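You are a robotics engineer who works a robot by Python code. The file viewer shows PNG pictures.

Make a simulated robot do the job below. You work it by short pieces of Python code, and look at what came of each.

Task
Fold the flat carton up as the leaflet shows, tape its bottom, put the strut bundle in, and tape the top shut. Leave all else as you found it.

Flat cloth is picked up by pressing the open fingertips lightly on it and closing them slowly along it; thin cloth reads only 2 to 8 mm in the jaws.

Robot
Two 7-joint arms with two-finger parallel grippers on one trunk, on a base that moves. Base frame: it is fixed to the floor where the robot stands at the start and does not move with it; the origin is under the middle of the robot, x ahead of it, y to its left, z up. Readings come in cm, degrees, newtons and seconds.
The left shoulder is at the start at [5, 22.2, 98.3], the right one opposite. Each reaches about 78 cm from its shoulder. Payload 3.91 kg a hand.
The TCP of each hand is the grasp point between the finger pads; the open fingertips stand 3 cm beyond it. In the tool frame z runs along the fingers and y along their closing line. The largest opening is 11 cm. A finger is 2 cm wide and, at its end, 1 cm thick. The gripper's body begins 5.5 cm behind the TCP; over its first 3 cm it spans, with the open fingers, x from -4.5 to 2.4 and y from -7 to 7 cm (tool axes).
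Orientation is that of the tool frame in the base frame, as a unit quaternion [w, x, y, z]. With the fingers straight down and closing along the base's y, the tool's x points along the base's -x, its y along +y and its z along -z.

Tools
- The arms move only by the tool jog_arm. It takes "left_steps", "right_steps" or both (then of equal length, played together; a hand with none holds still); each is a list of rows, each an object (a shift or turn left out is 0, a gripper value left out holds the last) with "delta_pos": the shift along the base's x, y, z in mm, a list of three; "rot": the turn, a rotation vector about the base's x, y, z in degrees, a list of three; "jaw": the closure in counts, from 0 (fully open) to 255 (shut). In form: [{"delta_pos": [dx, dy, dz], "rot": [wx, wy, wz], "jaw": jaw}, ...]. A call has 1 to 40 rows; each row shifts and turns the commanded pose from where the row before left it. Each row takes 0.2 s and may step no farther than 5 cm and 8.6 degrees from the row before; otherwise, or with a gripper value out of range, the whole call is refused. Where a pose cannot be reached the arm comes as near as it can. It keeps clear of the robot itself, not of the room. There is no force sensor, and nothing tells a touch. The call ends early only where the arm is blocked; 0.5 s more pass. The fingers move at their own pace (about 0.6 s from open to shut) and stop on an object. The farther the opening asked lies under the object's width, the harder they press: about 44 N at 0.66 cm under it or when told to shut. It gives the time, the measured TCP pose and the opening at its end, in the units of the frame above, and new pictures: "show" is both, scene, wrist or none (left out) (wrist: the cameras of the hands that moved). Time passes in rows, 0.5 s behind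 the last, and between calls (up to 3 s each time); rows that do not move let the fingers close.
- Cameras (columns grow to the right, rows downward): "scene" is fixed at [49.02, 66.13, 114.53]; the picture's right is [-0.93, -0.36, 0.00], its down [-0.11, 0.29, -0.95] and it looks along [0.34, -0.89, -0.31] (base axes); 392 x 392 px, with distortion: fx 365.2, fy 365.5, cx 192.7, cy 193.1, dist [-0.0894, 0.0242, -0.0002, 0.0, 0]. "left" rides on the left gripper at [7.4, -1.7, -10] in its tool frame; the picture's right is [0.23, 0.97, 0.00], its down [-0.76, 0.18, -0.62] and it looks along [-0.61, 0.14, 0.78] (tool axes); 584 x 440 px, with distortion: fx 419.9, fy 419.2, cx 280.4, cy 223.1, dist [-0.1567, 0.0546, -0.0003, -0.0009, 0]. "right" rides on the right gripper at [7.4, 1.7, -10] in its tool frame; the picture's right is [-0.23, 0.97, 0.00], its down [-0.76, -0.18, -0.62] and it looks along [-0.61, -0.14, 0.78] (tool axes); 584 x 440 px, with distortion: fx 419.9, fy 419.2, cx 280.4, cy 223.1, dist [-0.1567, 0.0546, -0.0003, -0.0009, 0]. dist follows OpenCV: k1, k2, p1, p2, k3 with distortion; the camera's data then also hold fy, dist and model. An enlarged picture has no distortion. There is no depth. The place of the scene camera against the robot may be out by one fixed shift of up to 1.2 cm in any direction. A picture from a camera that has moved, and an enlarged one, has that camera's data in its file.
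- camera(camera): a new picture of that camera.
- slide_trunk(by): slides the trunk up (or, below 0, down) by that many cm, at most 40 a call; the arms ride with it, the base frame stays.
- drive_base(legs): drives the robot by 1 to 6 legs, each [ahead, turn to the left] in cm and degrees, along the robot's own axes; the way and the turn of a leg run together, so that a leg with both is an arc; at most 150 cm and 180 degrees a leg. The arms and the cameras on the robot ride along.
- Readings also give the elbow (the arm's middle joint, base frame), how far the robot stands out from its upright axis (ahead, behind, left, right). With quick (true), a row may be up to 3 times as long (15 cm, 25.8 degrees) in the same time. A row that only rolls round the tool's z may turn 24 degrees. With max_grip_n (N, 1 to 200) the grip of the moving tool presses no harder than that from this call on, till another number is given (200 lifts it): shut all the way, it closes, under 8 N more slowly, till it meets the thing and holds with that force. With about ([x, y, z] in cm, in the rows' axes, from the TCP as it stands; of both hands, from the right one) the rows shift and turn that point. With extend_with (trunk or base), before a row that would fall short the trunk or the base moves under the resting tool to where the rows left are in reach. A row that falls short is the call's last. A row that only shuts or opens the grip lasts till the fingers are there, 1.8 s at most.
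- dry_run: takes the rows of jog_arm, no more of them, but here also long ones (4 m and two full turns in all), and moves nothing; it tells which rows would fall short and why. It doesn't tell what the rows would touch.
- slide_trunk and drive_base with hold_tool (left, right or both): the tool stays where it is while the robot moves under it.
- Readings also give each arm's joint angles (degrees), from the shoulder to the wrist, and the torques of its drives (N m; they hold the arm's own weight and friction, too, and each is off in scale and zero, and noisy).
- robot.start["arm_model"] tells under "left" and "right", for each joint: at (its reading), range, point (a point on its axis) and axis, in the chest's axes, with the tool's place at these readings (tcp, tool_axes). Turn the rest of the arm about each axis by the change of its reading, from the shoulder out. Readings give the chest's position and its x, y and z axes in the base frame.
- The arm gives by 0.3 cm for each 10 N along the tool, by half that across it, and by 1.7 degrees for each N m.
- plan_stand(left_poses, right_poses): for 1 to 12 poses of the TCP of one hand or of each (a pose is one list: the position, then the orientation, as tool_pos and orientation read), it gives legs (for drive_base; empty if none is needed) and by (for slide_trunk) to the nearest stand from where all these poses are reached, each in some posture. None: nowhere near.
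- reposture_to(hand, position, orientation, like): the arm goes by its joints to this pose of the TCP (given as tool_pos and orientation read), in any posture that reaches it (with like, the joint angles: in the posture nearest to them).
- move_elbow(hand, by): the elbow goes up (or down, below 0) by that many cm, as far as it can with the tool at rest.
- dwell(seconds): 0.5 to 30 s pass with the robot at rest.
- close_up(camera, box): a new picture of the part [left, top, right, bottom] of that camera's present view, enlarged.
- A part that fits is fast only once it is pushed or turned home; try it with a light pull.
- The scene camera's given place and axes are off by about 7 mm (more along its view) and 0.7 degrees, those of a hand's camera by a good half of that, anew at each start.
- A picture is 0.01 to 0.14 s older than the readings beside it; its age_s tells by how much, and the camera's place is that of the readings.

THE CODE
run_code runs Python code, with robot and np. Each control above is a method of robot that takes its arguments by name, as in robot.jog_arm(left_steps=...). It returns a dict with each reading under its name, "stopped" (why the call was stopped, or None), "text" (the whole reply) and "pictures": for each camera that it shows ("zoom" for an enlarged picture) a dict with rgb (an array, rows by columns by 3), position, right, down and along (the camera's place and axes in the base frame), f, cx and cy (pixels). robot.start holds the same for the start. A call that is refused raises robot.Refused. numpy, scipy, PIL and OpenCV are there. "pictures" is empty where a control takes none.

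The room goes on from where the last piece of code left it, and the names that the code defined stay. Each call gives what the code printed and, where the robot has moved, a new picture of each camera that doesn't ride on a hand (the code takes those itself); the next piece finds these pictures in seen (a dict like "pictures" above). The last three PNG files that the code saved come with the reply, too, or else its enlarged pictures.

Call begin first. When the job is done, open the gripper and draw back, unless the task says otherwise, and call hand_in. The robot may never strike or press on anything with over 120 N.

Request:
begin()

```text
The code runs in /workdir/runs/start0.
time_s: 0.0
left_tool_pos: [39.94, -5.46, 94.45]
left_orientation: [0.0, 0.0, 1.0, -0.001]
left_finger_gap: 11.01
left_joint angles: [93.9, -0.6, -65.1, 81.0, 90.1, -115.2, 82.6]
left_joint torques: [8.97, 0.81, 5.52, -0.19, -0.14, 0.14, -0.18]
left_elbow: [34.57, 20.02, 101.19]
right_tool_pos: [34.03, -40.1, 98.18]
right_orientation: [0.0, 0.0, 1.0, 0.0]
right_finger_gap: 11.01
right_joint angles: [3.0, 122.9, 9.2, 104.6, 124.9, -92.4, 17.2]
right_joint torques: [6.92, 12.0, 5.35, -2.38, -0.01, 0.0, 0.0]
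right_elbow: [6.29, -47.09, 114.82]
trunk travel left (down, up): [-22.5, 25.7]
robot x, y, heading: [0.12, -0.01, -0.0]
stands out: [44.5, 29.3, 29.3, 54.1]
chest position: [-0.05, -0.11, 98.26]
chest axes: [[1.0, 0.0, 0.0], [0.0, 1.0, 0.0], [0.0, 0.0, 1.0]]
at 0 s; pictures: scene
```

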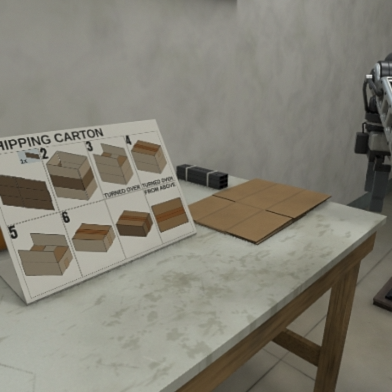

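```python
from PIL import Image
import json
print(robot.start.keys())
print(robot.start["arm_model"])
r=robot.close_up(camera="scene",box=[0,110,200,310])
print(r["text"])
Image.fromarray(r["pictures"]["zoom"]["rgb"]).save("leaf.png")
for c in ["left","right"]:
    r=robot.camera(camera=c)
    print(r["text"])
    Image.fromarray(r["pictures"][c]["rgb"]).save(c+".png")
    print({k:v for k,v in r["pictures"][c].items() if k!="rgb"})
```

```text
dict_keys(['stopped', 'text', 'time_s', 'left_tool_pos', 'left_orientation', 'left_finger_gap', 'left_joint angles', 'left_joint torques', 'left_elbow', 'right_tool_pos', 'right_orientation', 'right_finger_gap', 'right_joint angles', 'right_joint torques', 'right_elbow', 'trunk travel left (down, up)', 'robot x, y, heading', 'stands out', 'chest position', 'chest axes', 'pictures', 'arm_model'])
{'left': {'at': [93.91, -0.63, -65.09, 81.04, 90.12, -115.17, 82.56], 'range': [[-66.0, 170.0], [-23.0, 147.0], [-147.0, 147.0], [2.0, 144.0], [-164.0, 164.0], [-115.0, 115.0], [-172.0, 172.0]], 'point': [[5.0, 15.78, 0.0], [5.0, 22.22, 0.0], [13.91, 22.13, 0.61], [34.61, 20.08, 2.87], [37.67, 12.07, 6.79], [39.97, -5.5, 15.12], [39.97, -5.5, 9.62]], 'axis': [[0.0, -1.0, 0.0], [-0.0683, 0.0, 0.9977], [-0.9976, 0.0109, -0.0683], [0.0573, -0.4212, -0.9051], [-0.1172, 0.8975, -0.4251], [-0.9916, -0.1296, -0.0001], [-0.0001, -0.0002, 1.0]], 'slides': [False, False, False, False, False, False, False], 'tcp': [39.97, -5.5, -3.88], 'tool_axes': [[-1.0, 0.0, -0.0001], [0.0, 1.0, 0.0002], [0.0001, 0.0002, -1.0]]}, 'right': {'at': [3.01, 122.92, 9.17, 104.63, 124.93, -92.43, 17.22], 'range': [[-66.0, 170.0], [-23.0, 147.0], [-147.0, 147.0], [2.0, 144.0], [-164.0, 164.0], [-115.0, 115.0], [-172.0, 172.0]], 'point': [[5.0, -15.78, 0.0], [5.0, -22.22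, 0.0], [4.75, -29.72, 4.85], [6.11, -47.03, 16.52], [15.34, -45.89, 18.05], [34.03, -40.09, 18.88], [34.03, -40.09, 13.38]], 'axis': [[0.0, -1.0, 0.0], [-0.9986, 0.0, -0.0524], [-0.0285, -0.8395, 0.5427], [-0.2026, 0.5365, 0.8192], [0.9543, 0.2958, 0.0423], [0.2961, -0.9552, -0.0002], [-0.0001, 0.0002, -1.0]], 'slides': [False, False, False, False, False, False, False], 'tcp': [34.03, -40.09, -0.12], 'tool_axes': [[-1.0, 0.0, 0.0001], [0.0, 1.0, 0.0002], [-0.0001, 0.0002, -1.0]]}}
1.90 times; it has an f, cx and cy of its own
taken
{'position': array([ 32.61,  -7.16, 104.47]), 'right': array([-2.276e-01,  9.737e-01,  5.000e-04]), 'down': array([0.7614, 0.1775, 0.6235]), 'along': array([ 0.6071,  0.1423, -0.7819]), 'f': 419.9, 'cx': 280.4, 'cy': 223.1, 'fy': 419.2, 'dist': array([-0.1567,  0.0546, -0.0003, -0.0009,  0.    ]), 'model': 'radial', 'age_s': 0.029}
taken
{'position': array([ 26.75, -38.21, 108.15]), 'right': array([2.281e-01, 9.737e-01, 6.000e-04]), 'down': array([ 0.7607, -0.1786,  0.6241]), 'along': array([ 0.6079, -0.1419, -0.7813]), 'f': 419.9, 'cx': 280.4, 'cy': 223.1, 'fy': 419.2, 'dist': array([-0.1567,  0.0546, -0.0003, -0.0009,  0.    ]), 'model': 'radial', 'age_s': 0.021}
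at 0 s; pictures: leaf.png, left.png, right.png
```

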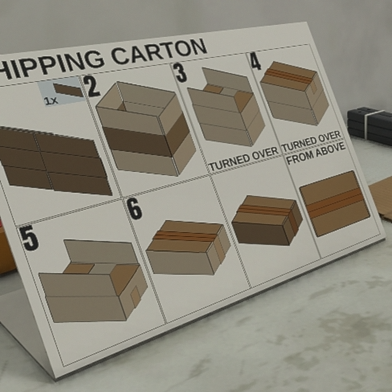

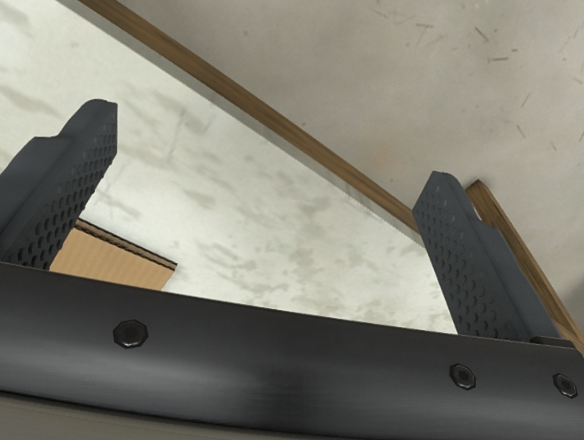

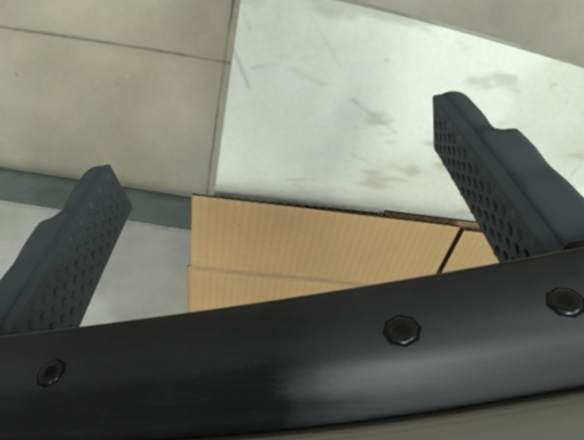

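```python
def zoom(cam,box,name,scale=2):
    r=robot.close_up(camera=cam,box=box)
    im=Image.fromarray(r["pictures"]["zoom"]["rgb"])
    im=im.resize((int(im.width*scale),int(im.height*scale)),Image.LANCZOS)
    im.save(name)
    return r["pictures"]["zoom"]
z=zoom("scene",[0,130,100,230],"a.png")
z=zoom("scene",[85,125,185,225],"b.png")
z=zoom("scene",[10,190,120,300],"c.png")
```

```text
at 0 s; pictures: a.png, b.png, c.png
```

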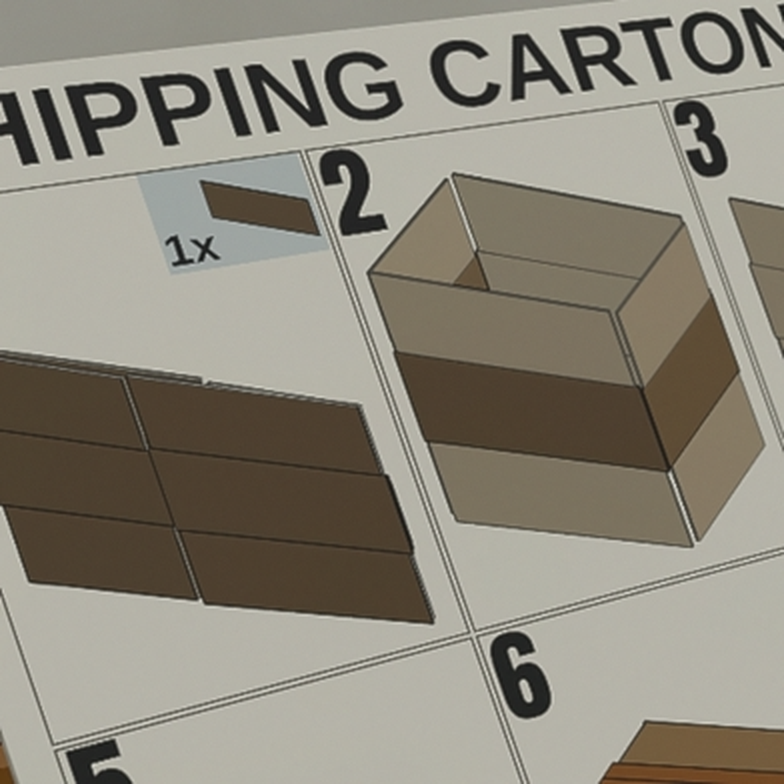

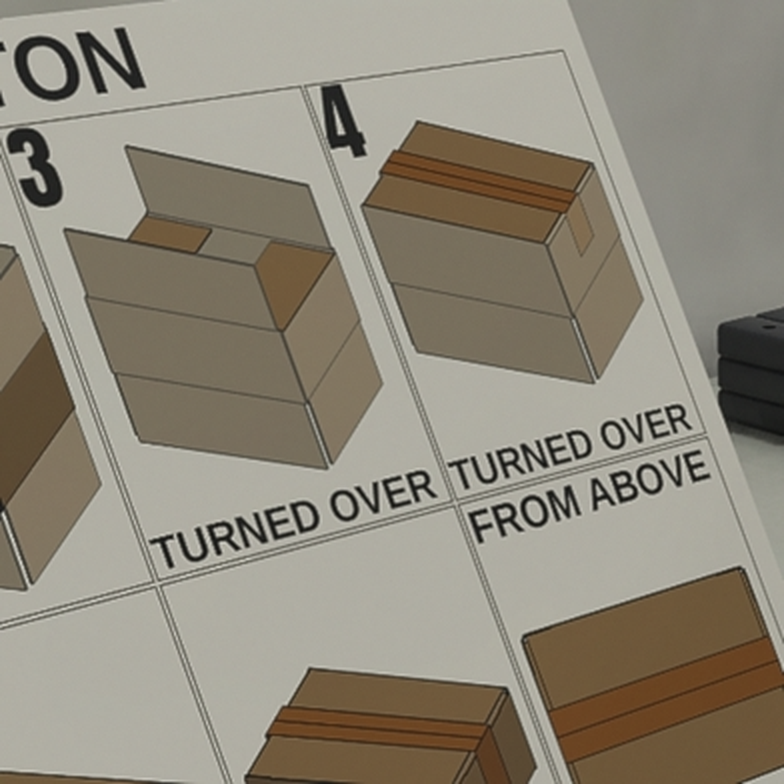

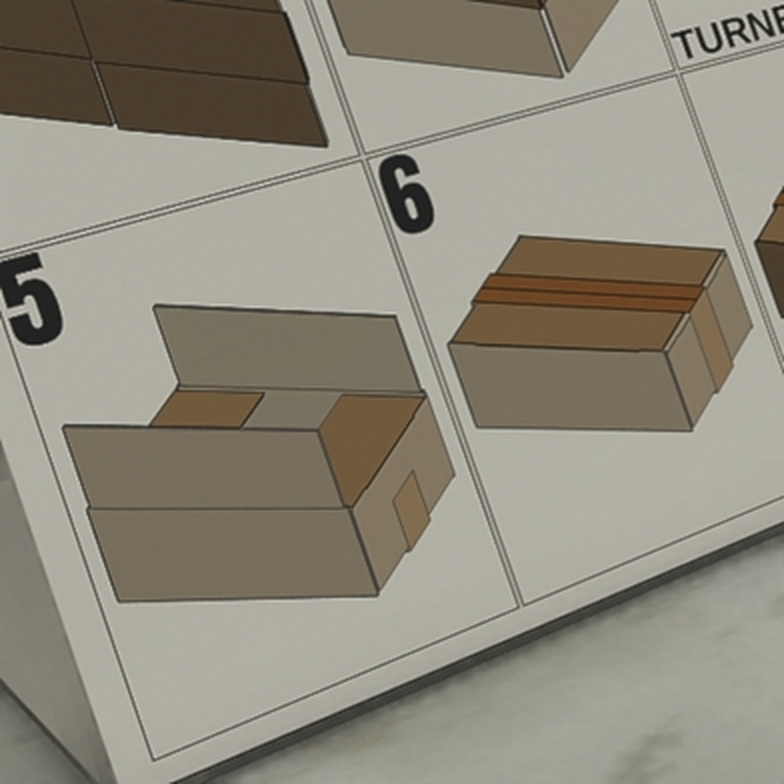

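```python
z=zoom("scene",[105,175,200,270],"a.png")
z=zoom("scene",[170,130,340,300],"b.png")
z=zoom("scene",[160,140,240,220],"c.png")
```

```text
at 0 s; pictures: a.png, b.png, c.png
```

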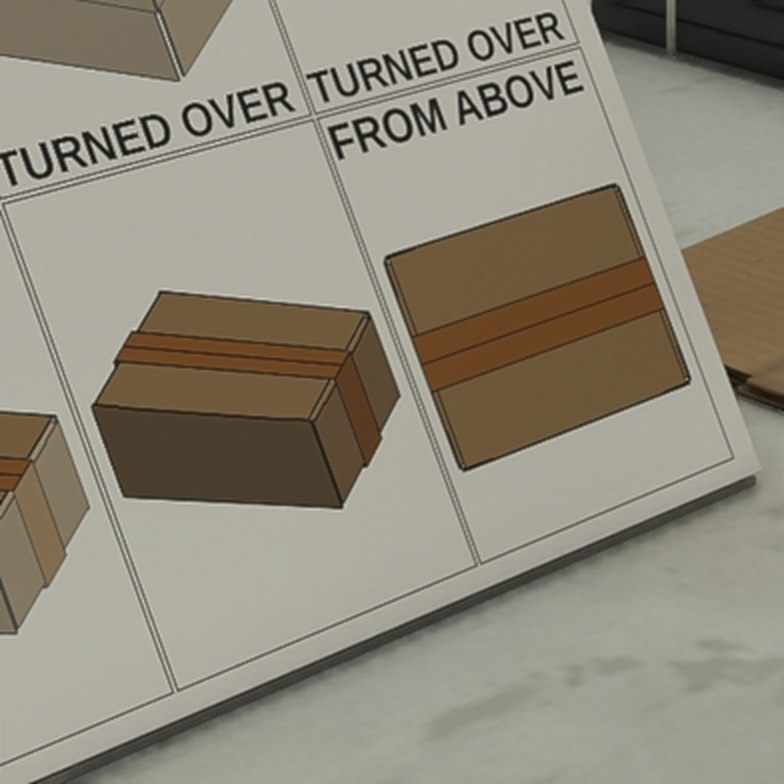

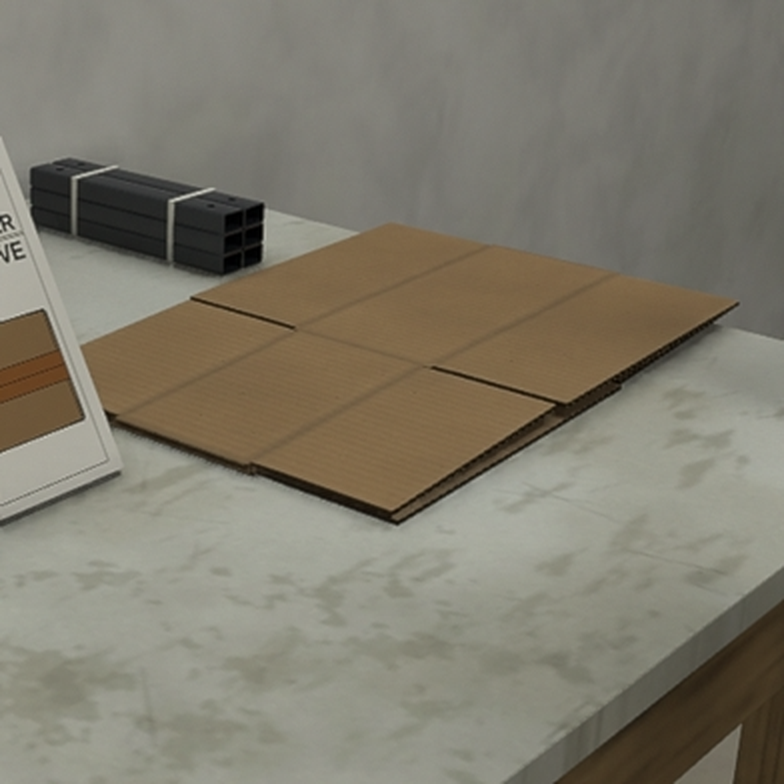

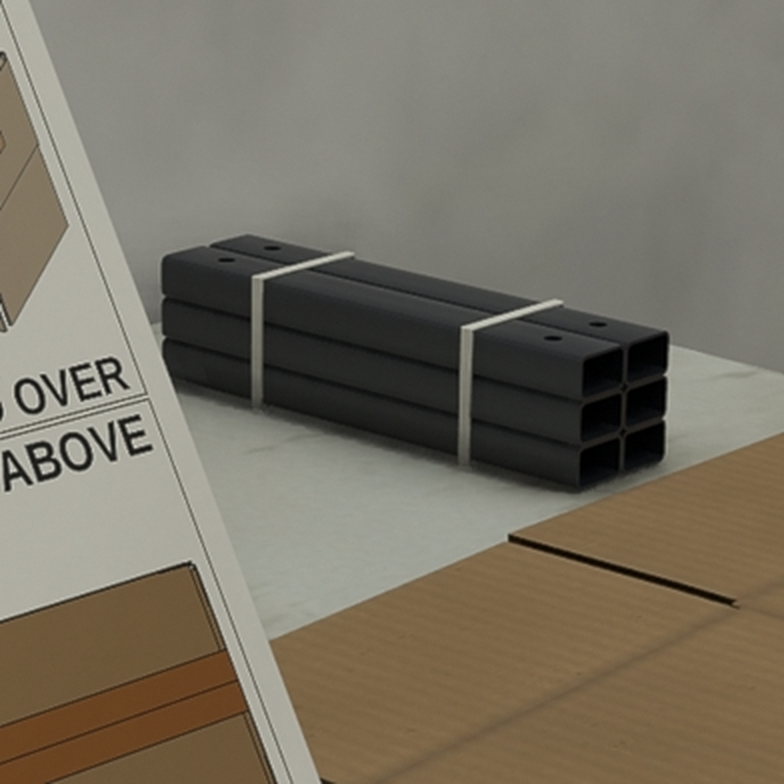

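```python
import numpy as np, cv2
from scipy.spatial.transform import Rotation as Rot
np.set_printoptions(precision=2,suppress=True,linewidth=160)
def q2R(q): return Rot.from_quat([q[1],q[2],q[3],q[0]]).as_matrix()
def R2q(R):
    q=Rot.from_matrix(R).as_quat(); return [float(q[3]),float(q[0]),float(q[1]),float(q[2])]
def RV(v): return Rot.from_rotvec(np.radians(v)).as_matrix()
def rx(a): return RV([a,0,0])
def ry(a): return RV([0,a,0])
def rz(a): return RV([0,0,a])
RD=q2R([0,0,1,0])
def unit(v): v=np.array(v,float); return v/np.linalg.norm(v)
def Rzx(z,x):
    z=unit(z); x=np.array(x,float); x=unit(x-z*(x@z)); return np.c_[x,np.cross(z,x),z]
def Rzy(z,y):
    z=unit(z); y=np.array(y,float); y=unit(y-z*(y@z)); return np.c_[np.cross(y,z),y,z]
S={}
def upd(r):
    for k,v in r.items():
        if k not in("pictures","text"): S[k]=v
    return r
upd(robot.start)
def pose(h): return np.array(S[h+"_tool_pos"],float), q2R(S[h+"_orientation"])
def st():
    for h in("left","right"):
        if h+"_tool_pos" in S:
            p,R=pose(h)
            print(h,"p",p,"x",R[:,0],"y",R[:,1],"z",R[:,2],"gap",S[h+"_finger_gap"],"\n   q",S[h+"_joint angles"],"el",S[h+"_elbow"])
    print("t",S["time_s"],"base",S["robot x, y, heading"],"chest",S["chest position"],"stopped",S.get("stopped"))
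P={}
def snap(c,name=None,scale=1):
    r=robot.camera(camera=c); pic=r["pictures"][c]
    im=Image.fromarray(pic["rgb"])
    if scale!=1: im=im.resize((int(im.width*scale),int(im.height*scale)),Image.LANCZOS)
    im.save((name or c)+".png")
    P[name or c]=pic
    return pic
def ray(pic,u,v):
    K=np.array([[pic["f"],0,pic["cx"]],[0,pic.get("fy",pic["f"]),pic["cy"]],[0,0,1]],float)
    d=np.array(pic.get("dist",np.zeros(5)),float)
    x,y=cv2.undistortPointsIter(np.array([[[u,v]]],float),K,d,None,None,(cv2.TERM_CRITERIA_COUNT|cv2.TERM_CRITERIA_EPS,50,1e-9))[0,0]
    dd=np.array(pic["right"])*x+np.array(pic["down"])*y+np.array(pic["along"])
    return np.array(pic["position"],float),unit(dd)
def onz(pic,u,v,z):
    o,d=ray(pic,u,v); return o+d*(z-o[2])/d[2]
def onplane(pic,u,v,p0,n):
    o,d=ray(pic,u,v); n=np.array(n,float); return o+d*((np.array(p0)-o)@n)/(d@n)
def tri(*obs):
    A=np.zeros((3,3));b=np.zeros(3);L=[]
    for pic,u,v in obs:
        o,d=ray(pic,u,v);M=np.eye(3)-np.outer(d,d);A+=M;b+=M@o;L.append((o,M))
    p=np.linalg.solve(A,b)
    return p,[round(float(np.linalg.norm(M@(p-o))),2) for o,M in L]
def proj(pic,p):
    p=np.atleast_2d(np.array(p,float))-pic["position"]
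    c=np.c_[p@pic["right"],p@pic["down"],p@pic["along"]]
    K=np.array([[pic["f"],0,pic["cx"]],[0,pic.get("fy",pic["f"]),pic["cy"]],[0,0,1]],float)
    d=np.array(pic.get("dist",np.zeros(5)),float)
    return cv2.projectPoints(c,np.zeros(3),np.zeros(3),K,d)[0][:,0]
snap("scene","s0");snap("left","l0");snap("right","r0")
r=upd(robot.slide_trunk(by=22)); print(r["text"])
snap("left","l1");snap("right","r1")
```

```text
time_s: 3.3
left_tool_pos: [40.01, -5.52, 116.45]
left_orientation: [0.0, 0.0, 1.0, -0.001]
left_finger_gap: 11.01
left_joint angles: [93.9, -0.6, -65.1, 81.1, 90.1, -115.2, 82.6]
left_joint torques: [8.65, -0.25, 5.85, -0.53, -0.07, 0.11, -0.18]
left_elbow: [34.69, 19.94, 123.18]
right_tool_pos: [33.96, -40.06, 120.16]
right_orientation: [0.0, 0.0, 1.0, 0.0]
right_finger_gap: 11.01
right_joint angles: [3.1, 123.0, 9.1, 104.6, 125.0, -92.4, 17.2]
right_joint torques: [6.86, 12.64, 5.85, -2.69, 0.12, -0.09, -0.04]
right_elbow: [6.27, -47.11, 136.93]
trunk travel left (down, up): [-44.5, 3.7]
robot x, y, heading: [0.12, -0.01, -0.0]
stands out: [44.5, 29.3, 29.3, 54.0]
chest position: [0.0, 0.06, 120.29]
chest axes: [[1.0, 0.0, -0.0001], [0.0, 1.0, 0.0], [0.0001, 0.0, 1.0]]
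at 3 s; pictures: scene, r0.png, l1.png, r1.png
```

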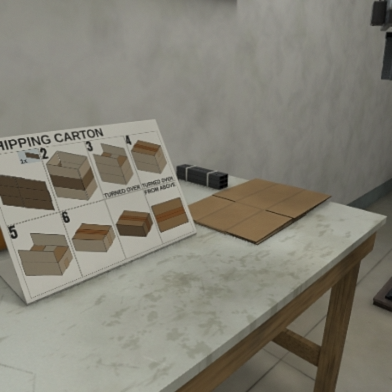

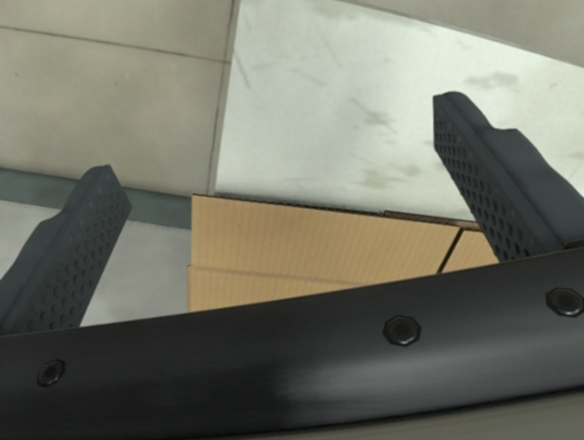

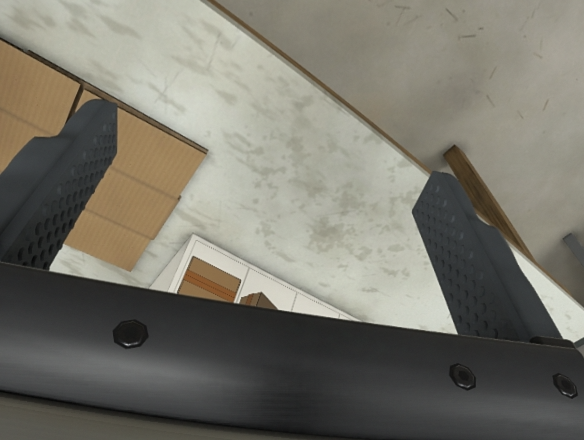

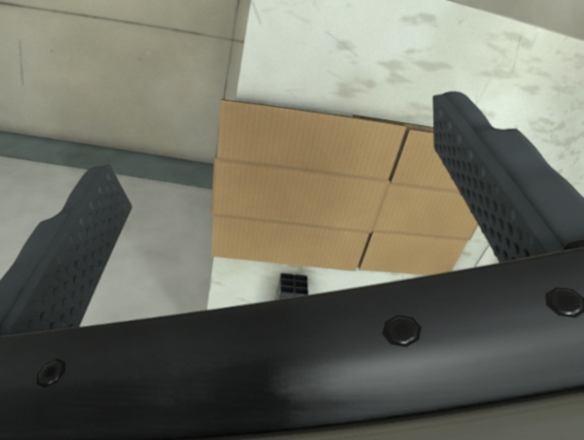

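```python
def rows_between(p0,R0,p1,R1,n):
    dp=(np.array(p1,float)-p0)/n*10
    rv=np.degrees(Rot.from_matrix(R1@R0.T).as_rotvec())/n
    return [{"delta_pos":[float(x) for x in dp],"rot":[float(x) for x in rv]} for _ in range(n)]
def nsteps(p0,R0,p1,R1,v,w):
    d=np.linalg.norm(np.array(p1,float)-p0); a=np.degrees(Rot.from_matrix(R1@R0.T).magnitude())
    return max(1,int(np.ceil(d/v-1e-9)),int(np.ceil(a/w-1e-9)))
CMD={}
def cmd(h):
    return CMD[h] if h in CMD else pose(h)
def build(L=None,Rr=None,v=3.0,w=7.0):
    # L,Rr: lists of (p,R[,jaw]) waypoints, equal length if both
    out={"left":[],"right":[]};cur={}
    W={"left":L,"right":Rr}
    hs=[h for h in W if W[h] is not None]
    for h in hs: cur[h]=cmd(h)
    for i in range(len(W[hs[0]])):
        tg={}
        for h in hs:
            wp=W[h][i]
            tg[h]=(cur[h][0] if wp[0] is None else np.array(wp[0],float), cur[h][1] if wp[1] is None else wp[1])
        n=max(nsteps(*cur[h],*tg[h],v,w) for h in hs)
        for h in hs:
            rows=rows_between(*cur[h],*tg[h],n)
            if len(W[h][i])>2 and W[h][i][2] is not None:
                for r_ in rows: r_["jaw"]=int(W[h][i][2])
            out[h]+=rows; cur[h]=tg[h]
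    return {h:out[h] for h in hs},cur
def go(L=None,Rr=None,v=3.0,w=7.0,quiet=False,**kw):
    out,cur=build(L,Rr,v,w)
    hs=list(out); n=len(out[hs[0]])
    for i in range(0,n,40):
        r=upd(robot.jog_arm(**{h+"_steps":out[h][i:i+40] for h in hs},**kw))
        if r["stopped"]:
            print("STOPPED:",r["stopped"]); 
            for h in hs: CMD.pop(h,None)
            st(); return False
    for h in hs:
        CMD[h]=cur[h]
        p,R=pose(h)
        if not quiet: print(h,"at",p,"err",p-cur[h][0],"rot err",np.degrees(Rot.from_matrix(R@cur[h][1].T).as_rotvec()),"gap",S[h+"_finger_gap"])
    return True
def dry(L=None,Rr=None,v=3.0,w=7.0):
    out,cur=build(L,Rr,v,w)
    r=robot.dry_run(**{h+"_steps":out[h] for h in out}); print(r["text"]); return r
dry(L=[([42,10,122],rz(15)@ry(-25)@RD)],Rr=[([42,-30,122],ry(-20)@RD)])
go(L=[([42,10,122],rz(15)@ry(-25)@RD)],Rr=[([42,-30,122],ry(-20)@RD)])
st()
snap("left","l2");snap("right","r2")
```

```text
every row is in reach
left at [ 42.    10.03 122.12] err [0.   0.03 0.12] rot err [-0.    0.07 -0.16] gap 11.01
right at [ 42.15 -30.19 122.11] err [ 0.15 -0.19  0.11] rot err [-0.09  0.42 -0.13] gap 11.01
left p [ 42.    10.03 122.12] x [-0.88 -0.23 -0.42] y [-0.26  0.97  0.  ] z [ 0.41  0.11 -0.91] gap 11.01 
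   q [118.2, 30.4, -84.6, 108.0, 94.3, -102.0, 91.3] el [28.32, 35.6, 132.85]
right p [ 42.15 -30.19 122.11] x [-0.94  0.   -0.34] y [ 0.  1. -0.] z [ 0.34 -0.   -0.94] gap 11.01 
   q [-8.5, 133.9, 23.2, 109.3, 123.7, -68.0, 32.5] el [10.14, -42.99, 141.23]
t 5.0 base [0.12, -0.02, -0.0] chest [0.02, -0.08, 120.42] stopped None
at 5 s; pictures: scene, l2.png, r2.png
```

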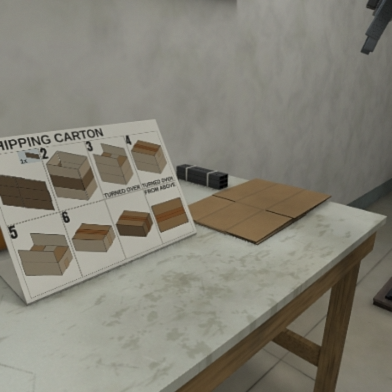

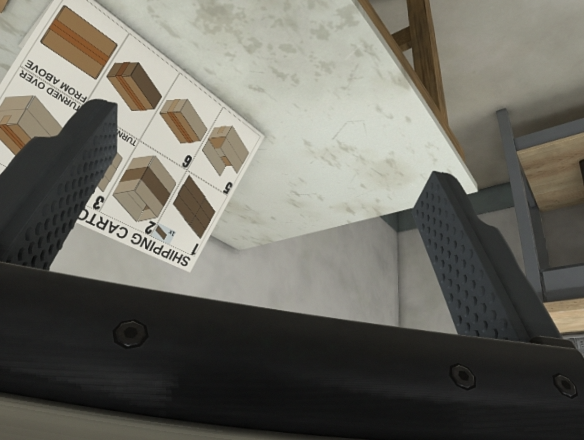

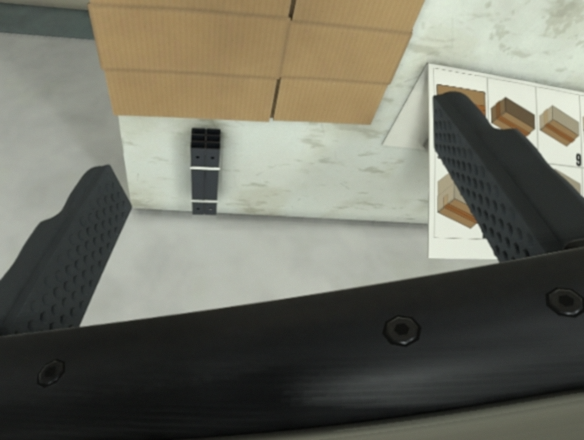

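```python
s=P["s0"]
print("near right",tri((s,330.5,195.7),(P["r1"],222,99),(P["r0"],192,195)))
print("near left",tri((s,255.5,241.5),(P["l1"],207,152),(P["l0"],176,266)))
print("far right",tri((s,254,178),(P["r1"],212,256),(P["r2"],112,114)))
print("far left",tri((P["l1"],133,271),(P["r1"],451,273),(P["r2"],371,124)))
print("leaf corner R",tri((s,197,233),(P["l1"],193,235),(P["r2"],428,64)))
print("leaf corner L",tri((s,27,303),(P["l2"],264,136)))
print("leaf top R",tri((s,156,119),(P["r2"],428,258)))
z=zoom("scene",[0,200,70,270],"a.png")
z=zoom("left",[100,100,300,300],"b.png",1.5)
```

```text
near right (array([ 45.96, -50.81,  77.41]), [0.74, 0.54, 0.2])
near left (array([ 61.94, -10.58,  76.77]), [0.87, 0.43, 0.47])
far right (array([ 72.54, -61.28,  77.21]), [1.26, 0.41, 0.85])
far left (array([ 86.54, -20.14,  77.07]), [0.12, 0.19, 0.09])
leaf corner R (array([ 76.64, -10.73,  76.83]), [0.55, 0.19, 0.46])
leaf corner L (array([94.09, 27.22, 76.64]), [0.62, 0.62])
leaf top R (array([ 90.06, -16.7 , 103.06]), [0.53, 0.53])
at 5 s; pictures: a.png, b.png
```

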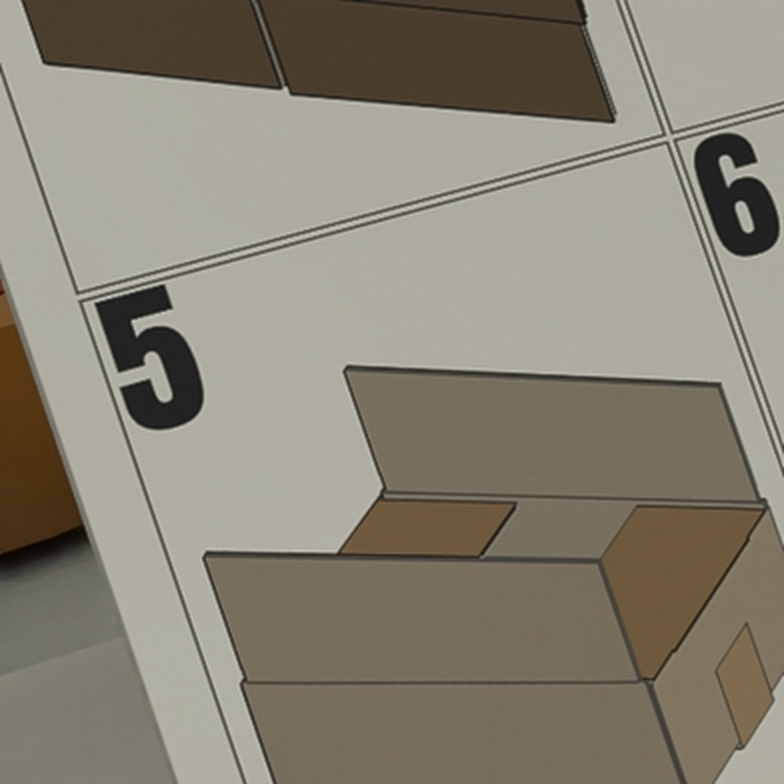

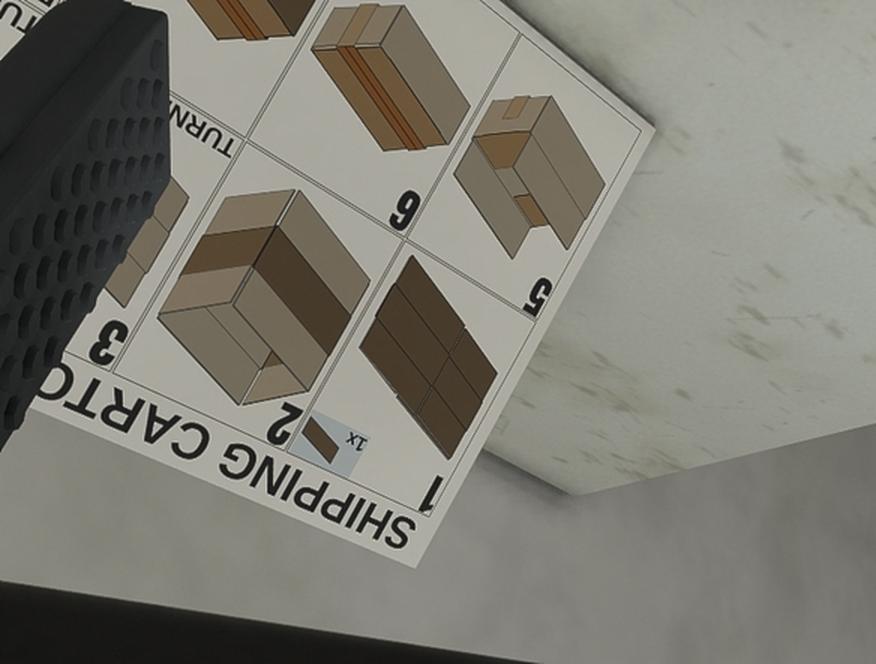

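```python
ZT=76.4
print("NR",onz(s,386,216,ZT))
print("NL",onz(P["l2"],477,190,ZT))
print("FL",onz(P["l2"],240,250,ZT))
print("FR",onz(P["r2"],131,208,ZT))
print("front edge",onz(P["l1"],203,0,ZT),onz(P["l1"],425,175,ZT),onz(P["l0"],57,0,ZT),onz(P["l0"],415,237,ZT),onz(P["r1"],455,0,ZT),onz(P["r1"],583,38,ZT))
print("right edge",onz(P["r1"],251,0,ZT),onz(P["r1"],237,98,ZT),onz(P["r1"],207,309,ZT))
print("tape",onz(s,2,250,ZT))
print("bundle",onz(P["r2"],191,128,ZT),onz(P["r2"],221,128,ZT),onz(P["r2"],193,214,ZT+5),onz(P["r2"],216,214,ZT+5))
print("wall", onz(P["r1"],0,133,0),onz(P["r1"],212,165,0), onz(P["l2"],400,212,0),onz(P["l2"],500,185,0))
print("floor grid",onz(P["r1"],0,6,0),onz(P["r1"],232,40,0))
```

```text
NR [ 31.01 -41.69  76.4 ]
NL [83.18 74.76 76.4 ]
FL [149.44  44.42  76.4 ]
FR [ 97.29 -71.93  76.4 ]
front edge [ 42.52 -13.66  76.4 ] [58.13 19.98 76.4 ] [ 39.95 -19.99  76.4 ] [53.22 10.03 76.4 ] [ 39.55 -19.84  76.4 ] [47.19 -2.79 76.4 ]
right edge [ 34.57 -43.82  76.4 ] [ 46.1 -48.9  76.4] [ 86.13 -67.19  76.4 ]
tape [116.13  12.93  76.4 ]
bundle [ 79.17 -50.45  76.4 ] [ 80.74 -45.58  76.4 ] [ 97.   -57.18  81.4 ] [ 98.52 -52.83  81.4 ]
wall [  64.28 -150.73    0.  ] [ 95.97 -79.84   0.  ] [203.13 159.7    0.  ] [147.96 183.11   0.  ]
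floor grid [  27.22 -124.92    0.  ] [ 55.6  -60.13   0.  ]
at 5 s; pictures: none, as the robot has not moved
```

```python
TH=-24.3
U=rz(TH)@np.array([1.,0,0]);V=rz(TH)@np.array([0,1.,0]);O=np.array([31.0,-41.7,0])
RT=rz(TH)
def T2B(p): return O+RT@np.array(p,float)
def B2T(p): return RT.T@(np.array(p,float)-O)
go(L=[([35,30,122],rz(65)@ry(-20)@RD)],Rr=[([42,-20,122],ry(45)@RD)])
st()
snap("left","l3");snap("right","r3")
```

```text
left at [ 36.15  26.04 121.95] err [ 1.15 -3.96 -0.05] rot err [ 0.44 -0.53 -9.99] gap 11.01
right at [ 42.08 -22.87 122.16] err [ 0.08 -2.87  0.16] rot err [  0.17 -19.12  -0.19] gap 11.01
left p [ 36.15  26.04 121.95] x [-0.54 -0.77 -0.35] y [-0.82  0.57 -0.  ] z [ 0.21  0.29 -0.94] gap 11.01 
   q [141.5, 53.2, -108.9, 118.1, 107.8, -105.8, 113.3] el [17.78, 44.64, 135.19]
right p [ 42.08 -22.87 122.16] x [-0.9   0.    0.44] y [0. 1. 0.] z [-0.44  0.   -0.9 ] gap 11.01 
   q [-48.9, 147.0, 57.9, 74.2, 138.9, -114.6, 36.1] el [24.91, -36.96, 136.51]
t 7.1 base [0.12, -0.01, -0.0] chest [-0.05, -0.0, 120.18] stopped None
at 7 s; pictures: scene, l3.png, r3.png
```

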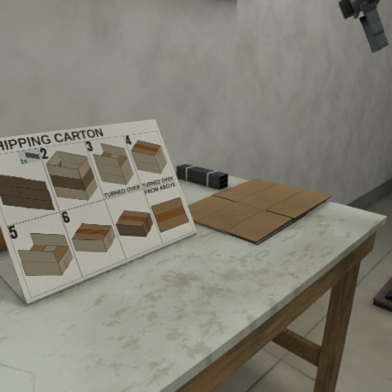

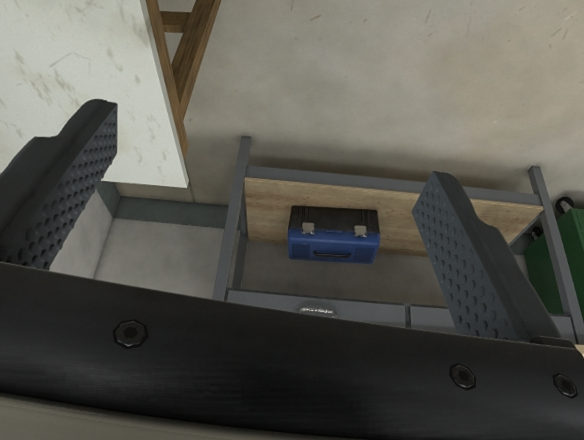

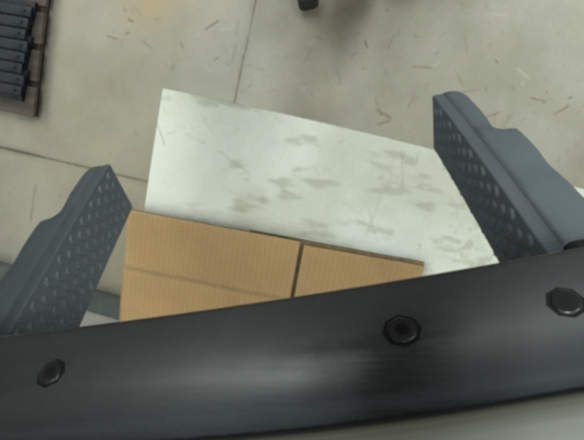

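```python
CMD.clear()
LAST={}
def extra(r):
    keys=("time_s","left_","right_","trunk travel","robot x","stands out","chest")
    return "\n".join(l for l in r["text"].split("\n") if not l.startswith(keys))
def go(L=None,Rr=None,v=3.0,w=7.0,quiet=False,**kw):
    out,cur=build(L,Rr,v,w)
    hs=list(out); n=len(out[hs[0]])
    for i in range(0,n,40):
        r=upd(robot.jog_arm(**{h+"_steps":out[h][i:i+40] for h in hs},**kw)); LAST["r"]=r
        ex=extra(r)
        if r["stopped"] or ex.strip():
            print("NOTE:",r["stopped"],ex)
            if r["stopped"] or "short" in ex:
                for h in hs: CMD.pop(h,None)
                st(); return False
    for h in hs:
        CMD[h]=cur[h]
        p,R=pose(h)
        if not quiet: print(h,"at",p,"err",p-cur[h][0],"rot err",np.degrees(Rot.from_matrix(R@cur[h][1].T).as_rotvec()),"gap",S[h+"_finger_gap"])
    return True
print("shelf",B2T(onz(P["l3"],247,137,0)),B2T(onz(P["l3"],534,167,0)))
print("wall left",B2T(onz(P["l3"],120,198,0)),B2T(onz(P["l3"],228,207,0)))
print("pallet",B2T(onz(P["r3"],38,116,10)),B2T(onz(P["r3"],47,0,10)))
print("base",onz(P["r3"],308,9,0))
print("NR",B2T(onz(P["r3"],163,88,ZT)))
go(L=[([38,20,122],rz(10)@ry(-25)@RD)],Rr=[([38,-20,122],ry(-20)@RD)])
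print(LAST["r"]["text"])
```

```text
shelf [ -1.47 194.13   0.  ] [-136.51  195.39    0.  ]
wall left [ 75.9  253.78   0.  ] [ 11.73 253.64   0.  ]
pallet [ 14.76 -67.23  10.  ] [-21.22 -68.64  10.  ]
base [  4.39 -18.32   0.  ]
NR [-0.79 -0.35 76.4 ]
NOTE: None left joints allow a turn about the tool's z of: [250.0, -100.0]
right joints allow a turn about the tool's z of: [120.0, -240.0]
left at [ 38.23  19.87 122.01] err [ 0.23 -0.13  0.01] rot err [ 0.3  -0.37 -0.07] gap 11.01
right at [ 37.97 -19.94 121.9 ] err [-0.03  0.06 -0.1 ] rot err [-0.32 -0.39 -0.17] gap 11.01
time_s: 9.0
left_tool_pos: [38.23, 19.87, 122.01]
left_orientation: [0.219, -0.084, 0.972, 0.021]
left_finger_gap: 11.01
left_joint angles: [136.5, 52.3, -101.2, 122.3, 102.4, -92.2, 77.5]
left_joint torques: [4.74, -3.69, 5.21, -2.98, -0.51, 0.22, -0.1]
left_elbow: [19.06, 44.63, 134.47]
right_tool_pos: [37.97, -19.94, 121.9]
right_orientation: [0.177, 0.001, 0.984, -0.003]
right_finger_gap: 11.01
right_joint angles: [-30.2, 129.1, 62.1, 120.0, 112.7, -82.4, 61.5]
right_joint torques: [8.37, 4.71, 4.73, -3.07, -0.25, 0.13, -0.08]
right_elbow: [15.79, -44.22, 137.02]
left joints allow a turn about the tool's z of: [250.0, -100.0]
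right joints allow a turn about the tool's z of: [120.0, -240.0]
trunk travel left (down, up): [-44.5, 3.7]
robot x, y, heading: [0.12, -0.01, -0.0]
stands out: [41.5, 29.3, 50.9, 51.0]
chest position: [-0.05, -0.0, 120.22]
chest axes: [[1.0, 0.0, 0.0], [0.0, 1.0, 0.0], [0.0, 0.0, 1.0]]
at 9 s; pictures: scene
```

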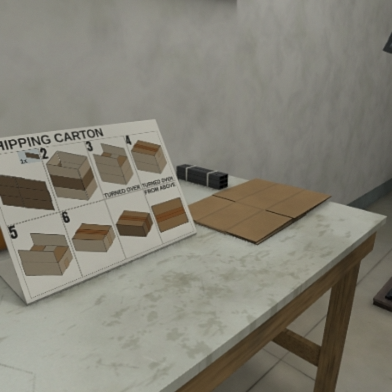

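```python
def extra(r):
    keys=("time_s","left_","right_","trunk travel","robot x","stands out","chest","left joints allow","right joints allow")
    return "\n".join(l for l in r["text"].split("\n") if not l.startswith(keys))
def drive(legs,**kw):
    r=upd(robot.drive_base(legs=legs,**kw)); CMD.clear(); LAST["r"]=r
    x,y,h=S["robot x, y, heading"]
    print("base",x,y,h,"table",B2T([x,y,0])[:2],h-TH,"stopped",r["stopped"],extra(r))
def trunk(by,**kw):
    r=upd(robot.slide_trunk(by=by,**kw)); CMD.clear(); LAST["r"]=r
    print("chest",S["chest position"],"stopped",r["stopped"],extra(r))
drive([[0,65.7],[75,0],[0,-90]])
st()
snap("left","l4");snap("right","r4")
```

```text
base 30.52 69.1 -23.6 table [-46.03 100.79] 0.6999999999999993 stopped None 
left p [ 73.38  72.13 122.12] x [-0.88  0.21 -0.43] y [0.24 0.97 0.  ] z [ 0.42 -0.1  -0.9 ] gap 11.01 
   q [136.4, 52.3, -101.1, 122.2, 102.5, -92.4, 77.6] el [65.33, 102.39, 134.59]
right p [ 56.98  35.67 121.79] x [-0.86  0.37 -0.34] y [ 0.4   0.92 -0.01] z [ 0.31 -0.14 -0.94] gap 11.01 
   q [-30.2, 129.4, 62.0, 119.8, 113.0, -82.5, 61.4] el [27.06, 22.05, 137.09]
t 20.0 base [30.52, 69.1, -23.6] chest [30.29, 69.12, 120.28] stopped None
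at 20 s; pictures: scene, l4.png, r4.png
```

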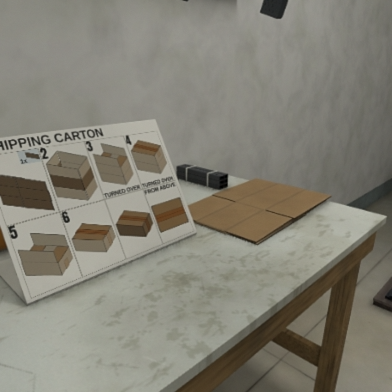

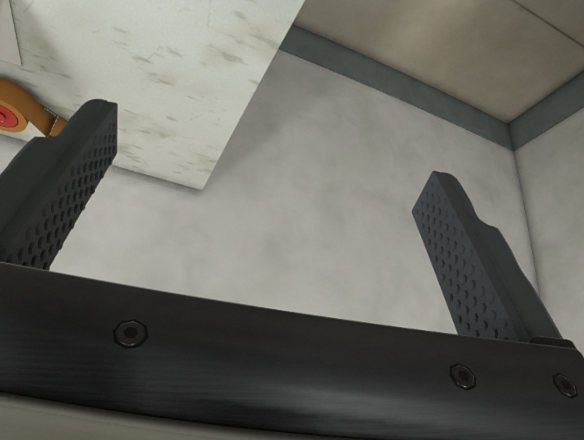

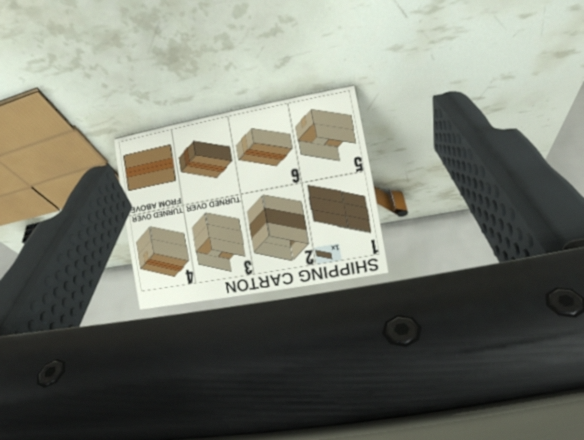

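```python
CAMP={"left":np.array([7.4,-1.7,-10]),"right":np.array([7.4,1.7,-10])}
def camaxes(h):
    pic=P["l0" if h=="left" else "r0"]; R=q2R(robot.start[h+"_orientation"])
    return R.T@np.c_[pic["right"],pic["down"],pic["along"]]
CAMR={h:camaxes(h) for h in("left","right")}
def look(h,campos,target,py=130,xhint=None):
    # tool pose so that target shows in upper middle of picture
    campos=np.array(campos,float); d=unit(np.array(target,float)-campos)
    dt=unit(CAMR[h]@np.array([0,(py-223)/419,1]))
    if xhint is None:
        hz=unit([d[0],d[1],0]); y=np.cross([0,0,1],hz)
    else: y=np.array(xhint,float)
    # frames
    yt=np.array([0,1.,0]); yt=unit(yt-dt*(dt@yt)); y=unit(y-d*(d@y))
    R=np.c_[d,y,np.cross(d,y)]@np.c_[dt,yt,np.cross(dt,yt)].T
    return campos-R@CAMP[h],R
drive([[10,0]])
p,R=look("left",T2B([25,112,120]),T2B([58,87,78]))
print(B2T(p),R)
dry(L=[(p,R)])
go(L=[(p,R)])
snap("left","l5")
```

```text
base 39.77 65.21 -23.8 table [-36.   101.05] 0.5 stopped None 
[ 33.51 106.11 112.9 ] [[-0.41  0.91  0.07]
 [ 0.85  0.41 -0.33]
 [-0.33 -0.07 -0.94]]
left hand would fall short: row 12, 13 (row 12: the arm is stretched; short by 1.6 cm and 2.0 degrees; no clear posture reaches the last pose from here; it does with the base 10.0 cm ahead and 0.0 to the left; it does with the tool turned by [-11.0, -27.0, 8.0] degrees about the base axes; with extend_with the robot looks for a place from which the rows are in reach)
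NOTE: None left hand out of reach, approached as far as the arm can: row 12 (row 12: the arm is stretched; short by 1.4 cm and 2.0 degrees)
left p [102.46  44.34 113.47] x [-0.49  0.8  -0.34] y [ 0.86  0.5  -0.06] z [ 0.12 -0.32 -0.94] gap 11.01 
   q [101.6, -5.8, -93.5, 11.0, 106.3, -82.8, -18.2] el [77.63, 67.34, 126.02]
right p [ 66.29  31.72 121.75] x [-0.86  0.38 -0.34] y [ 0.4   0.91 -0.01] z [ 0.31 -0.15 -0.94] gap 11.01 
   q [-30.1, 129.4, 62.1, 119.6, 113.2, -82.7, 61.3] el [36.53, 18.44, 137.4]
t 24.6 base [39.82, 65.19, -23.8] chest [39.47, 65.05, 120.11] stopped None
at 25 s; pictures: scene, l5.png
```

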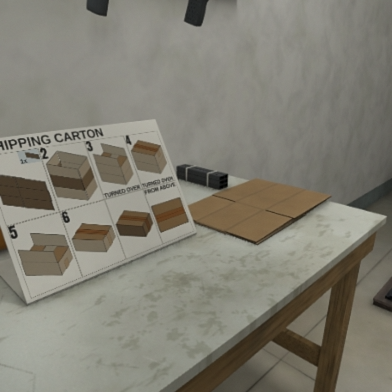

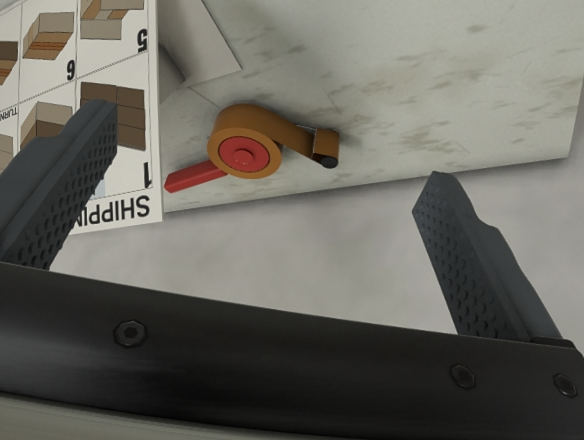

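```python
def zoom(cam,box,name,scale=1.5,flip=False):
    r=robot.close_up(camera=cam,box=box)
    pic=dict(r["pictures"]["zoom"])
    im=Image.fromarray(pic["rgb"])
    W,H=im.size
    im=im.resize((int(W*scale),int(H*scale)),Image.LANCZOS)
    pic["f"]=pic["f"]*scale; pic["cx"]=(pic["cx"]+.5)*scale-.5; pic["cy"]=(pic["cy"]+.5)*scale-.5
    if "fy" in pic: pic["fy"]=pic["fy"]*scale
    if flip:
        im=im.rotate(180); pic["right"]=-np.array(pic["right"]); pic["down"]=-np.array(pic["down"])
        pic["cx"]=im.width-1-pic["cx"]; pic["cy"]=im.height-1-pic["cy"]
    pic["rgb"]=np.array(im)
    im.save(name+".png"); P[name]=pic
    return pic
z=zoom("left",[150,50,360,230],"g1",flip=True)
print({k:v for k,v in z.items() if k!="rgb"}, z["rgb"].shape)
z=zoom("left",[275,105,355,185],"g2",flip=True)
```

```text
{'position': array([ 96.06,  52.56, 120.62]), 'right': array([-0.73, -0.67,  0.13]), 'down': array([-0.45,  0.32, -0.83]), 'along': array([ 0.52, -0.67, -0.54]), 'f': 1486.1999999999998, 'cx': 342.54999999999995, 'cy': 23.75, 'age_s': 0.036} (664, 876, 3)
at 25 s; pictures: g1.png, g2.png
```

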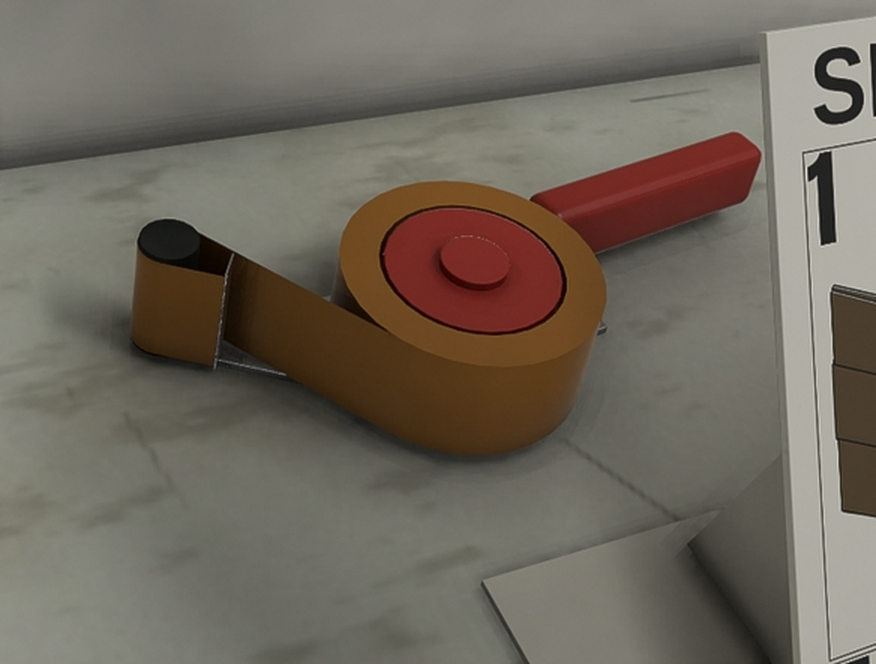

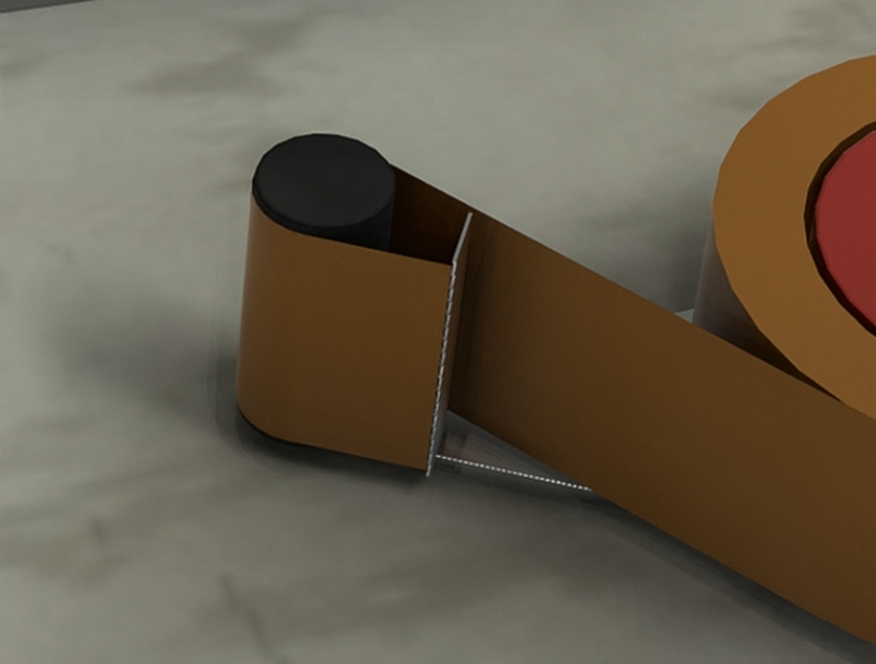

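```python
g=P["g1"]
for nm,(u,v,z) in {"roller top":(169,241,82),"roller bot left":(133,340,76.8),"blade tooth top":(225,279,82),"blade tooth bot":(215,367,76.8),"blade back top":(233,254,82),"hub":(475,260,82.5),"roll left":(340,255,81.8),"roll right":(606,292,81.8),"roll near top":(480,366,81.8),"roll near bot":(470,455,76.9),"handle end top":(745,135,80),"handle end bot":(748,200,76.6),"handle start top":(545,203,80),"plate corner":(606,328,76.6),"leaf foot":(482,582,76.5)}.items():
    print(nm,B2T(onz(g,u,v,z)))
print(B2T(tri((P["l5"],329,162),(P["r4"],402,213))[0]))
print(B2T(tri((P["l5"],243,156),(P["l4"],2,117))[0]))
```

```text
roller top [61.11 97.16 82.  ]
roller bot left [61.29 98.24 76.8 ]
blade tooth top [58.56 95.77 82.  ]
blade tooth bot [59.02 95.53 76.8 ]
blade back top [59.79 95.01 82.  ]
hub [56.58 86.19 82.5 ]
roll left [58.89 90.87 81.8 ]
roll right [54.23 81.4  81.8 ]
roll near top [52.07 88.17 81.8 ]
roll near bot [52.   87.62 76.9 ]
handle end top [63.59 67.17 80.  ]
handle end bot [62.59 66.54 76.6 ]
handle start top [61.49 79.63 80.  ]
plate corner [56.78 78.42 76.6 ]
leaf foot [47.03 89.61 76.5 ]
[61.92 96.86 81.06]
[57.06 85.99 81.68]
at 25 s; pictures: none, as the robot has not moved
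```

```python
import time
def PL(p,R): return [float(x) for x in p]+R2q(R)
for h in("left","right"):
  for tilt in (0,-20):
    for yaw in (90,-90):
        R=RT@rz(yaw+10)@ry(tilt)@RD
        try:
            r=robot.plan_stand(**{h+"_poses":[PL(T2B([62,73,79]),R),PL(T2B([62,73,110]),R)]})
            print(h,tilt,yaw,r["text"])
        except robot.Refused as e: print(e)
go(L=[(T2B([10,115,118]),RT@rz(-80)@RD)])
st()
```

```text
left 0 90 legs: None
by: None
left 0 -90 legs: None
by: None
left -20 90 legs: None
by: None
left -20 -90 legs: None
by: None
right 0 90 legs: None
by: None
right 0 -90 legs: None
by: None
right -20 90 legs: None
by: None
right -20 -90 legs: None
by: None
left at [ 87.56  59.19 118.5 ] err [0.12 0.19 0.5 ] rot err [ 0.14 -0.18 -0.08] gap 11.01
left p [ 87.56  59.19 118.5 ] x [0.25 0.97 0.  ] y [ 0.97 -0.25  0.  ] z [ 0.  0. -1.] gap 11.01 
   q [115.1, 31.5, -93.8, 86.3, 110.6, -100.7, -24.7] el [80.55, 86.32, 131.5]
right p [ 66.29  31.73 121.76] x [-0.86  0.38 -0.34] y [ 0.4   0.91 -0.01] z [ 0.31 -0.15 -0.94] gap 11.01 
   q [-30.3, 129.3, 61.9, 120.0, 112.8, -82.4, 61.5] el [36.49, 18.14, 137.42]
t 26.8 base [39.82, 65.19, -23.8] chest [39.39, 65.04, 120.41] stopped None
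at 27 s; pictures: scene
```

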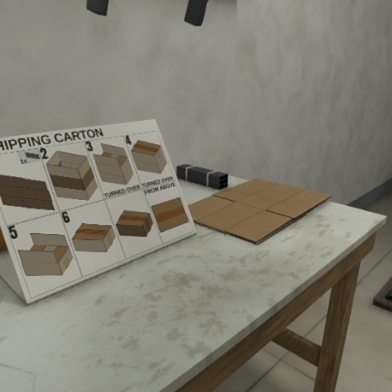

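```python
go(L=[(T2B([2,105,116]),RT@rz(-165)@ry(-10)@RD)])
snap("left","l6")
for u in (30,35,40,45,50,55,60):
  for tilt in (0,-45,-80):
    R=RT@ry(tilt)@RD
    r=robot.plan_stand(right_poses=[PL(T2B([u,98,82]),R)])
    print(u,tilt,r["text"].replace("\n"," "))
```

```text
left at [ 75.97  53.   116.34] err [-0.06 -0.17  0.34] rot err [-0.02 -0.1  -0.03] gap 11.01
30 0 legs: [[15.0, 0.0], [0.0, 15.0]] by: -10.0
30 -45 legs: [[7.5, 0.0]] by: -10.0
30 -80 legs: [[7.5, 0.0]] by: -10.0
35 0 legs: [[15.0, 0.0], [0.0, 30.0]] by: -20.0
35 -45 legs: [[15.0, 0.0]] by: -10.0
35 -80 legs: [[7.5, 0.0]] by: -20.0
40 0 legs: [[15.0, 0.0], [0.0, 30.0]] by: -20.0
40 -45 legs: [[15.0, 0.0]] by: -20.0
40 -80 legs: [[15.0, 0.0]] by: -20.0
45 0 legs: [[15.0, 0.0], [0.0, 60.0]] by: -20.0
45 -45 legs: [[15.0, 0.0], [0.0, 15.0]] by: -20.0
45 -80 legs: [[15.0, 0.0]] by: -30.0
50 0 legs: [[15.0, 0.0], [0.0, 60.0]] by: -20.0
50 -45 legs: [[15.0, 0.0], [0.0, 30.0]] by: -20.0
50 -80 legs: [[15.0, 0.0], [0.0, 15.0]] by: -30.0
55 0 legs: [[0.0, 41.6], [90.31, 0.0], [0.0, -41.6]] by: -10.0
55 -45 legs: [[15.0, 0.0], [0.0, 60.0]] by: -20.0
55 -80 legs: [[15.0, 0.0], [0.0, 30.0]] by: -20.0
60 0 legs: [[0.0, 38.7], [96.05, 0.0], [0.0, -38.7]] by: -10.0
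60 -45 legs: [[15.0, 0.0], [0.0, 60.0]] by: -20.0
60 -80 legs: [[15.0, 0.0], [0.0, 60.0]] by: -20.0
at 30 s; pictures: scene, l6.png
```

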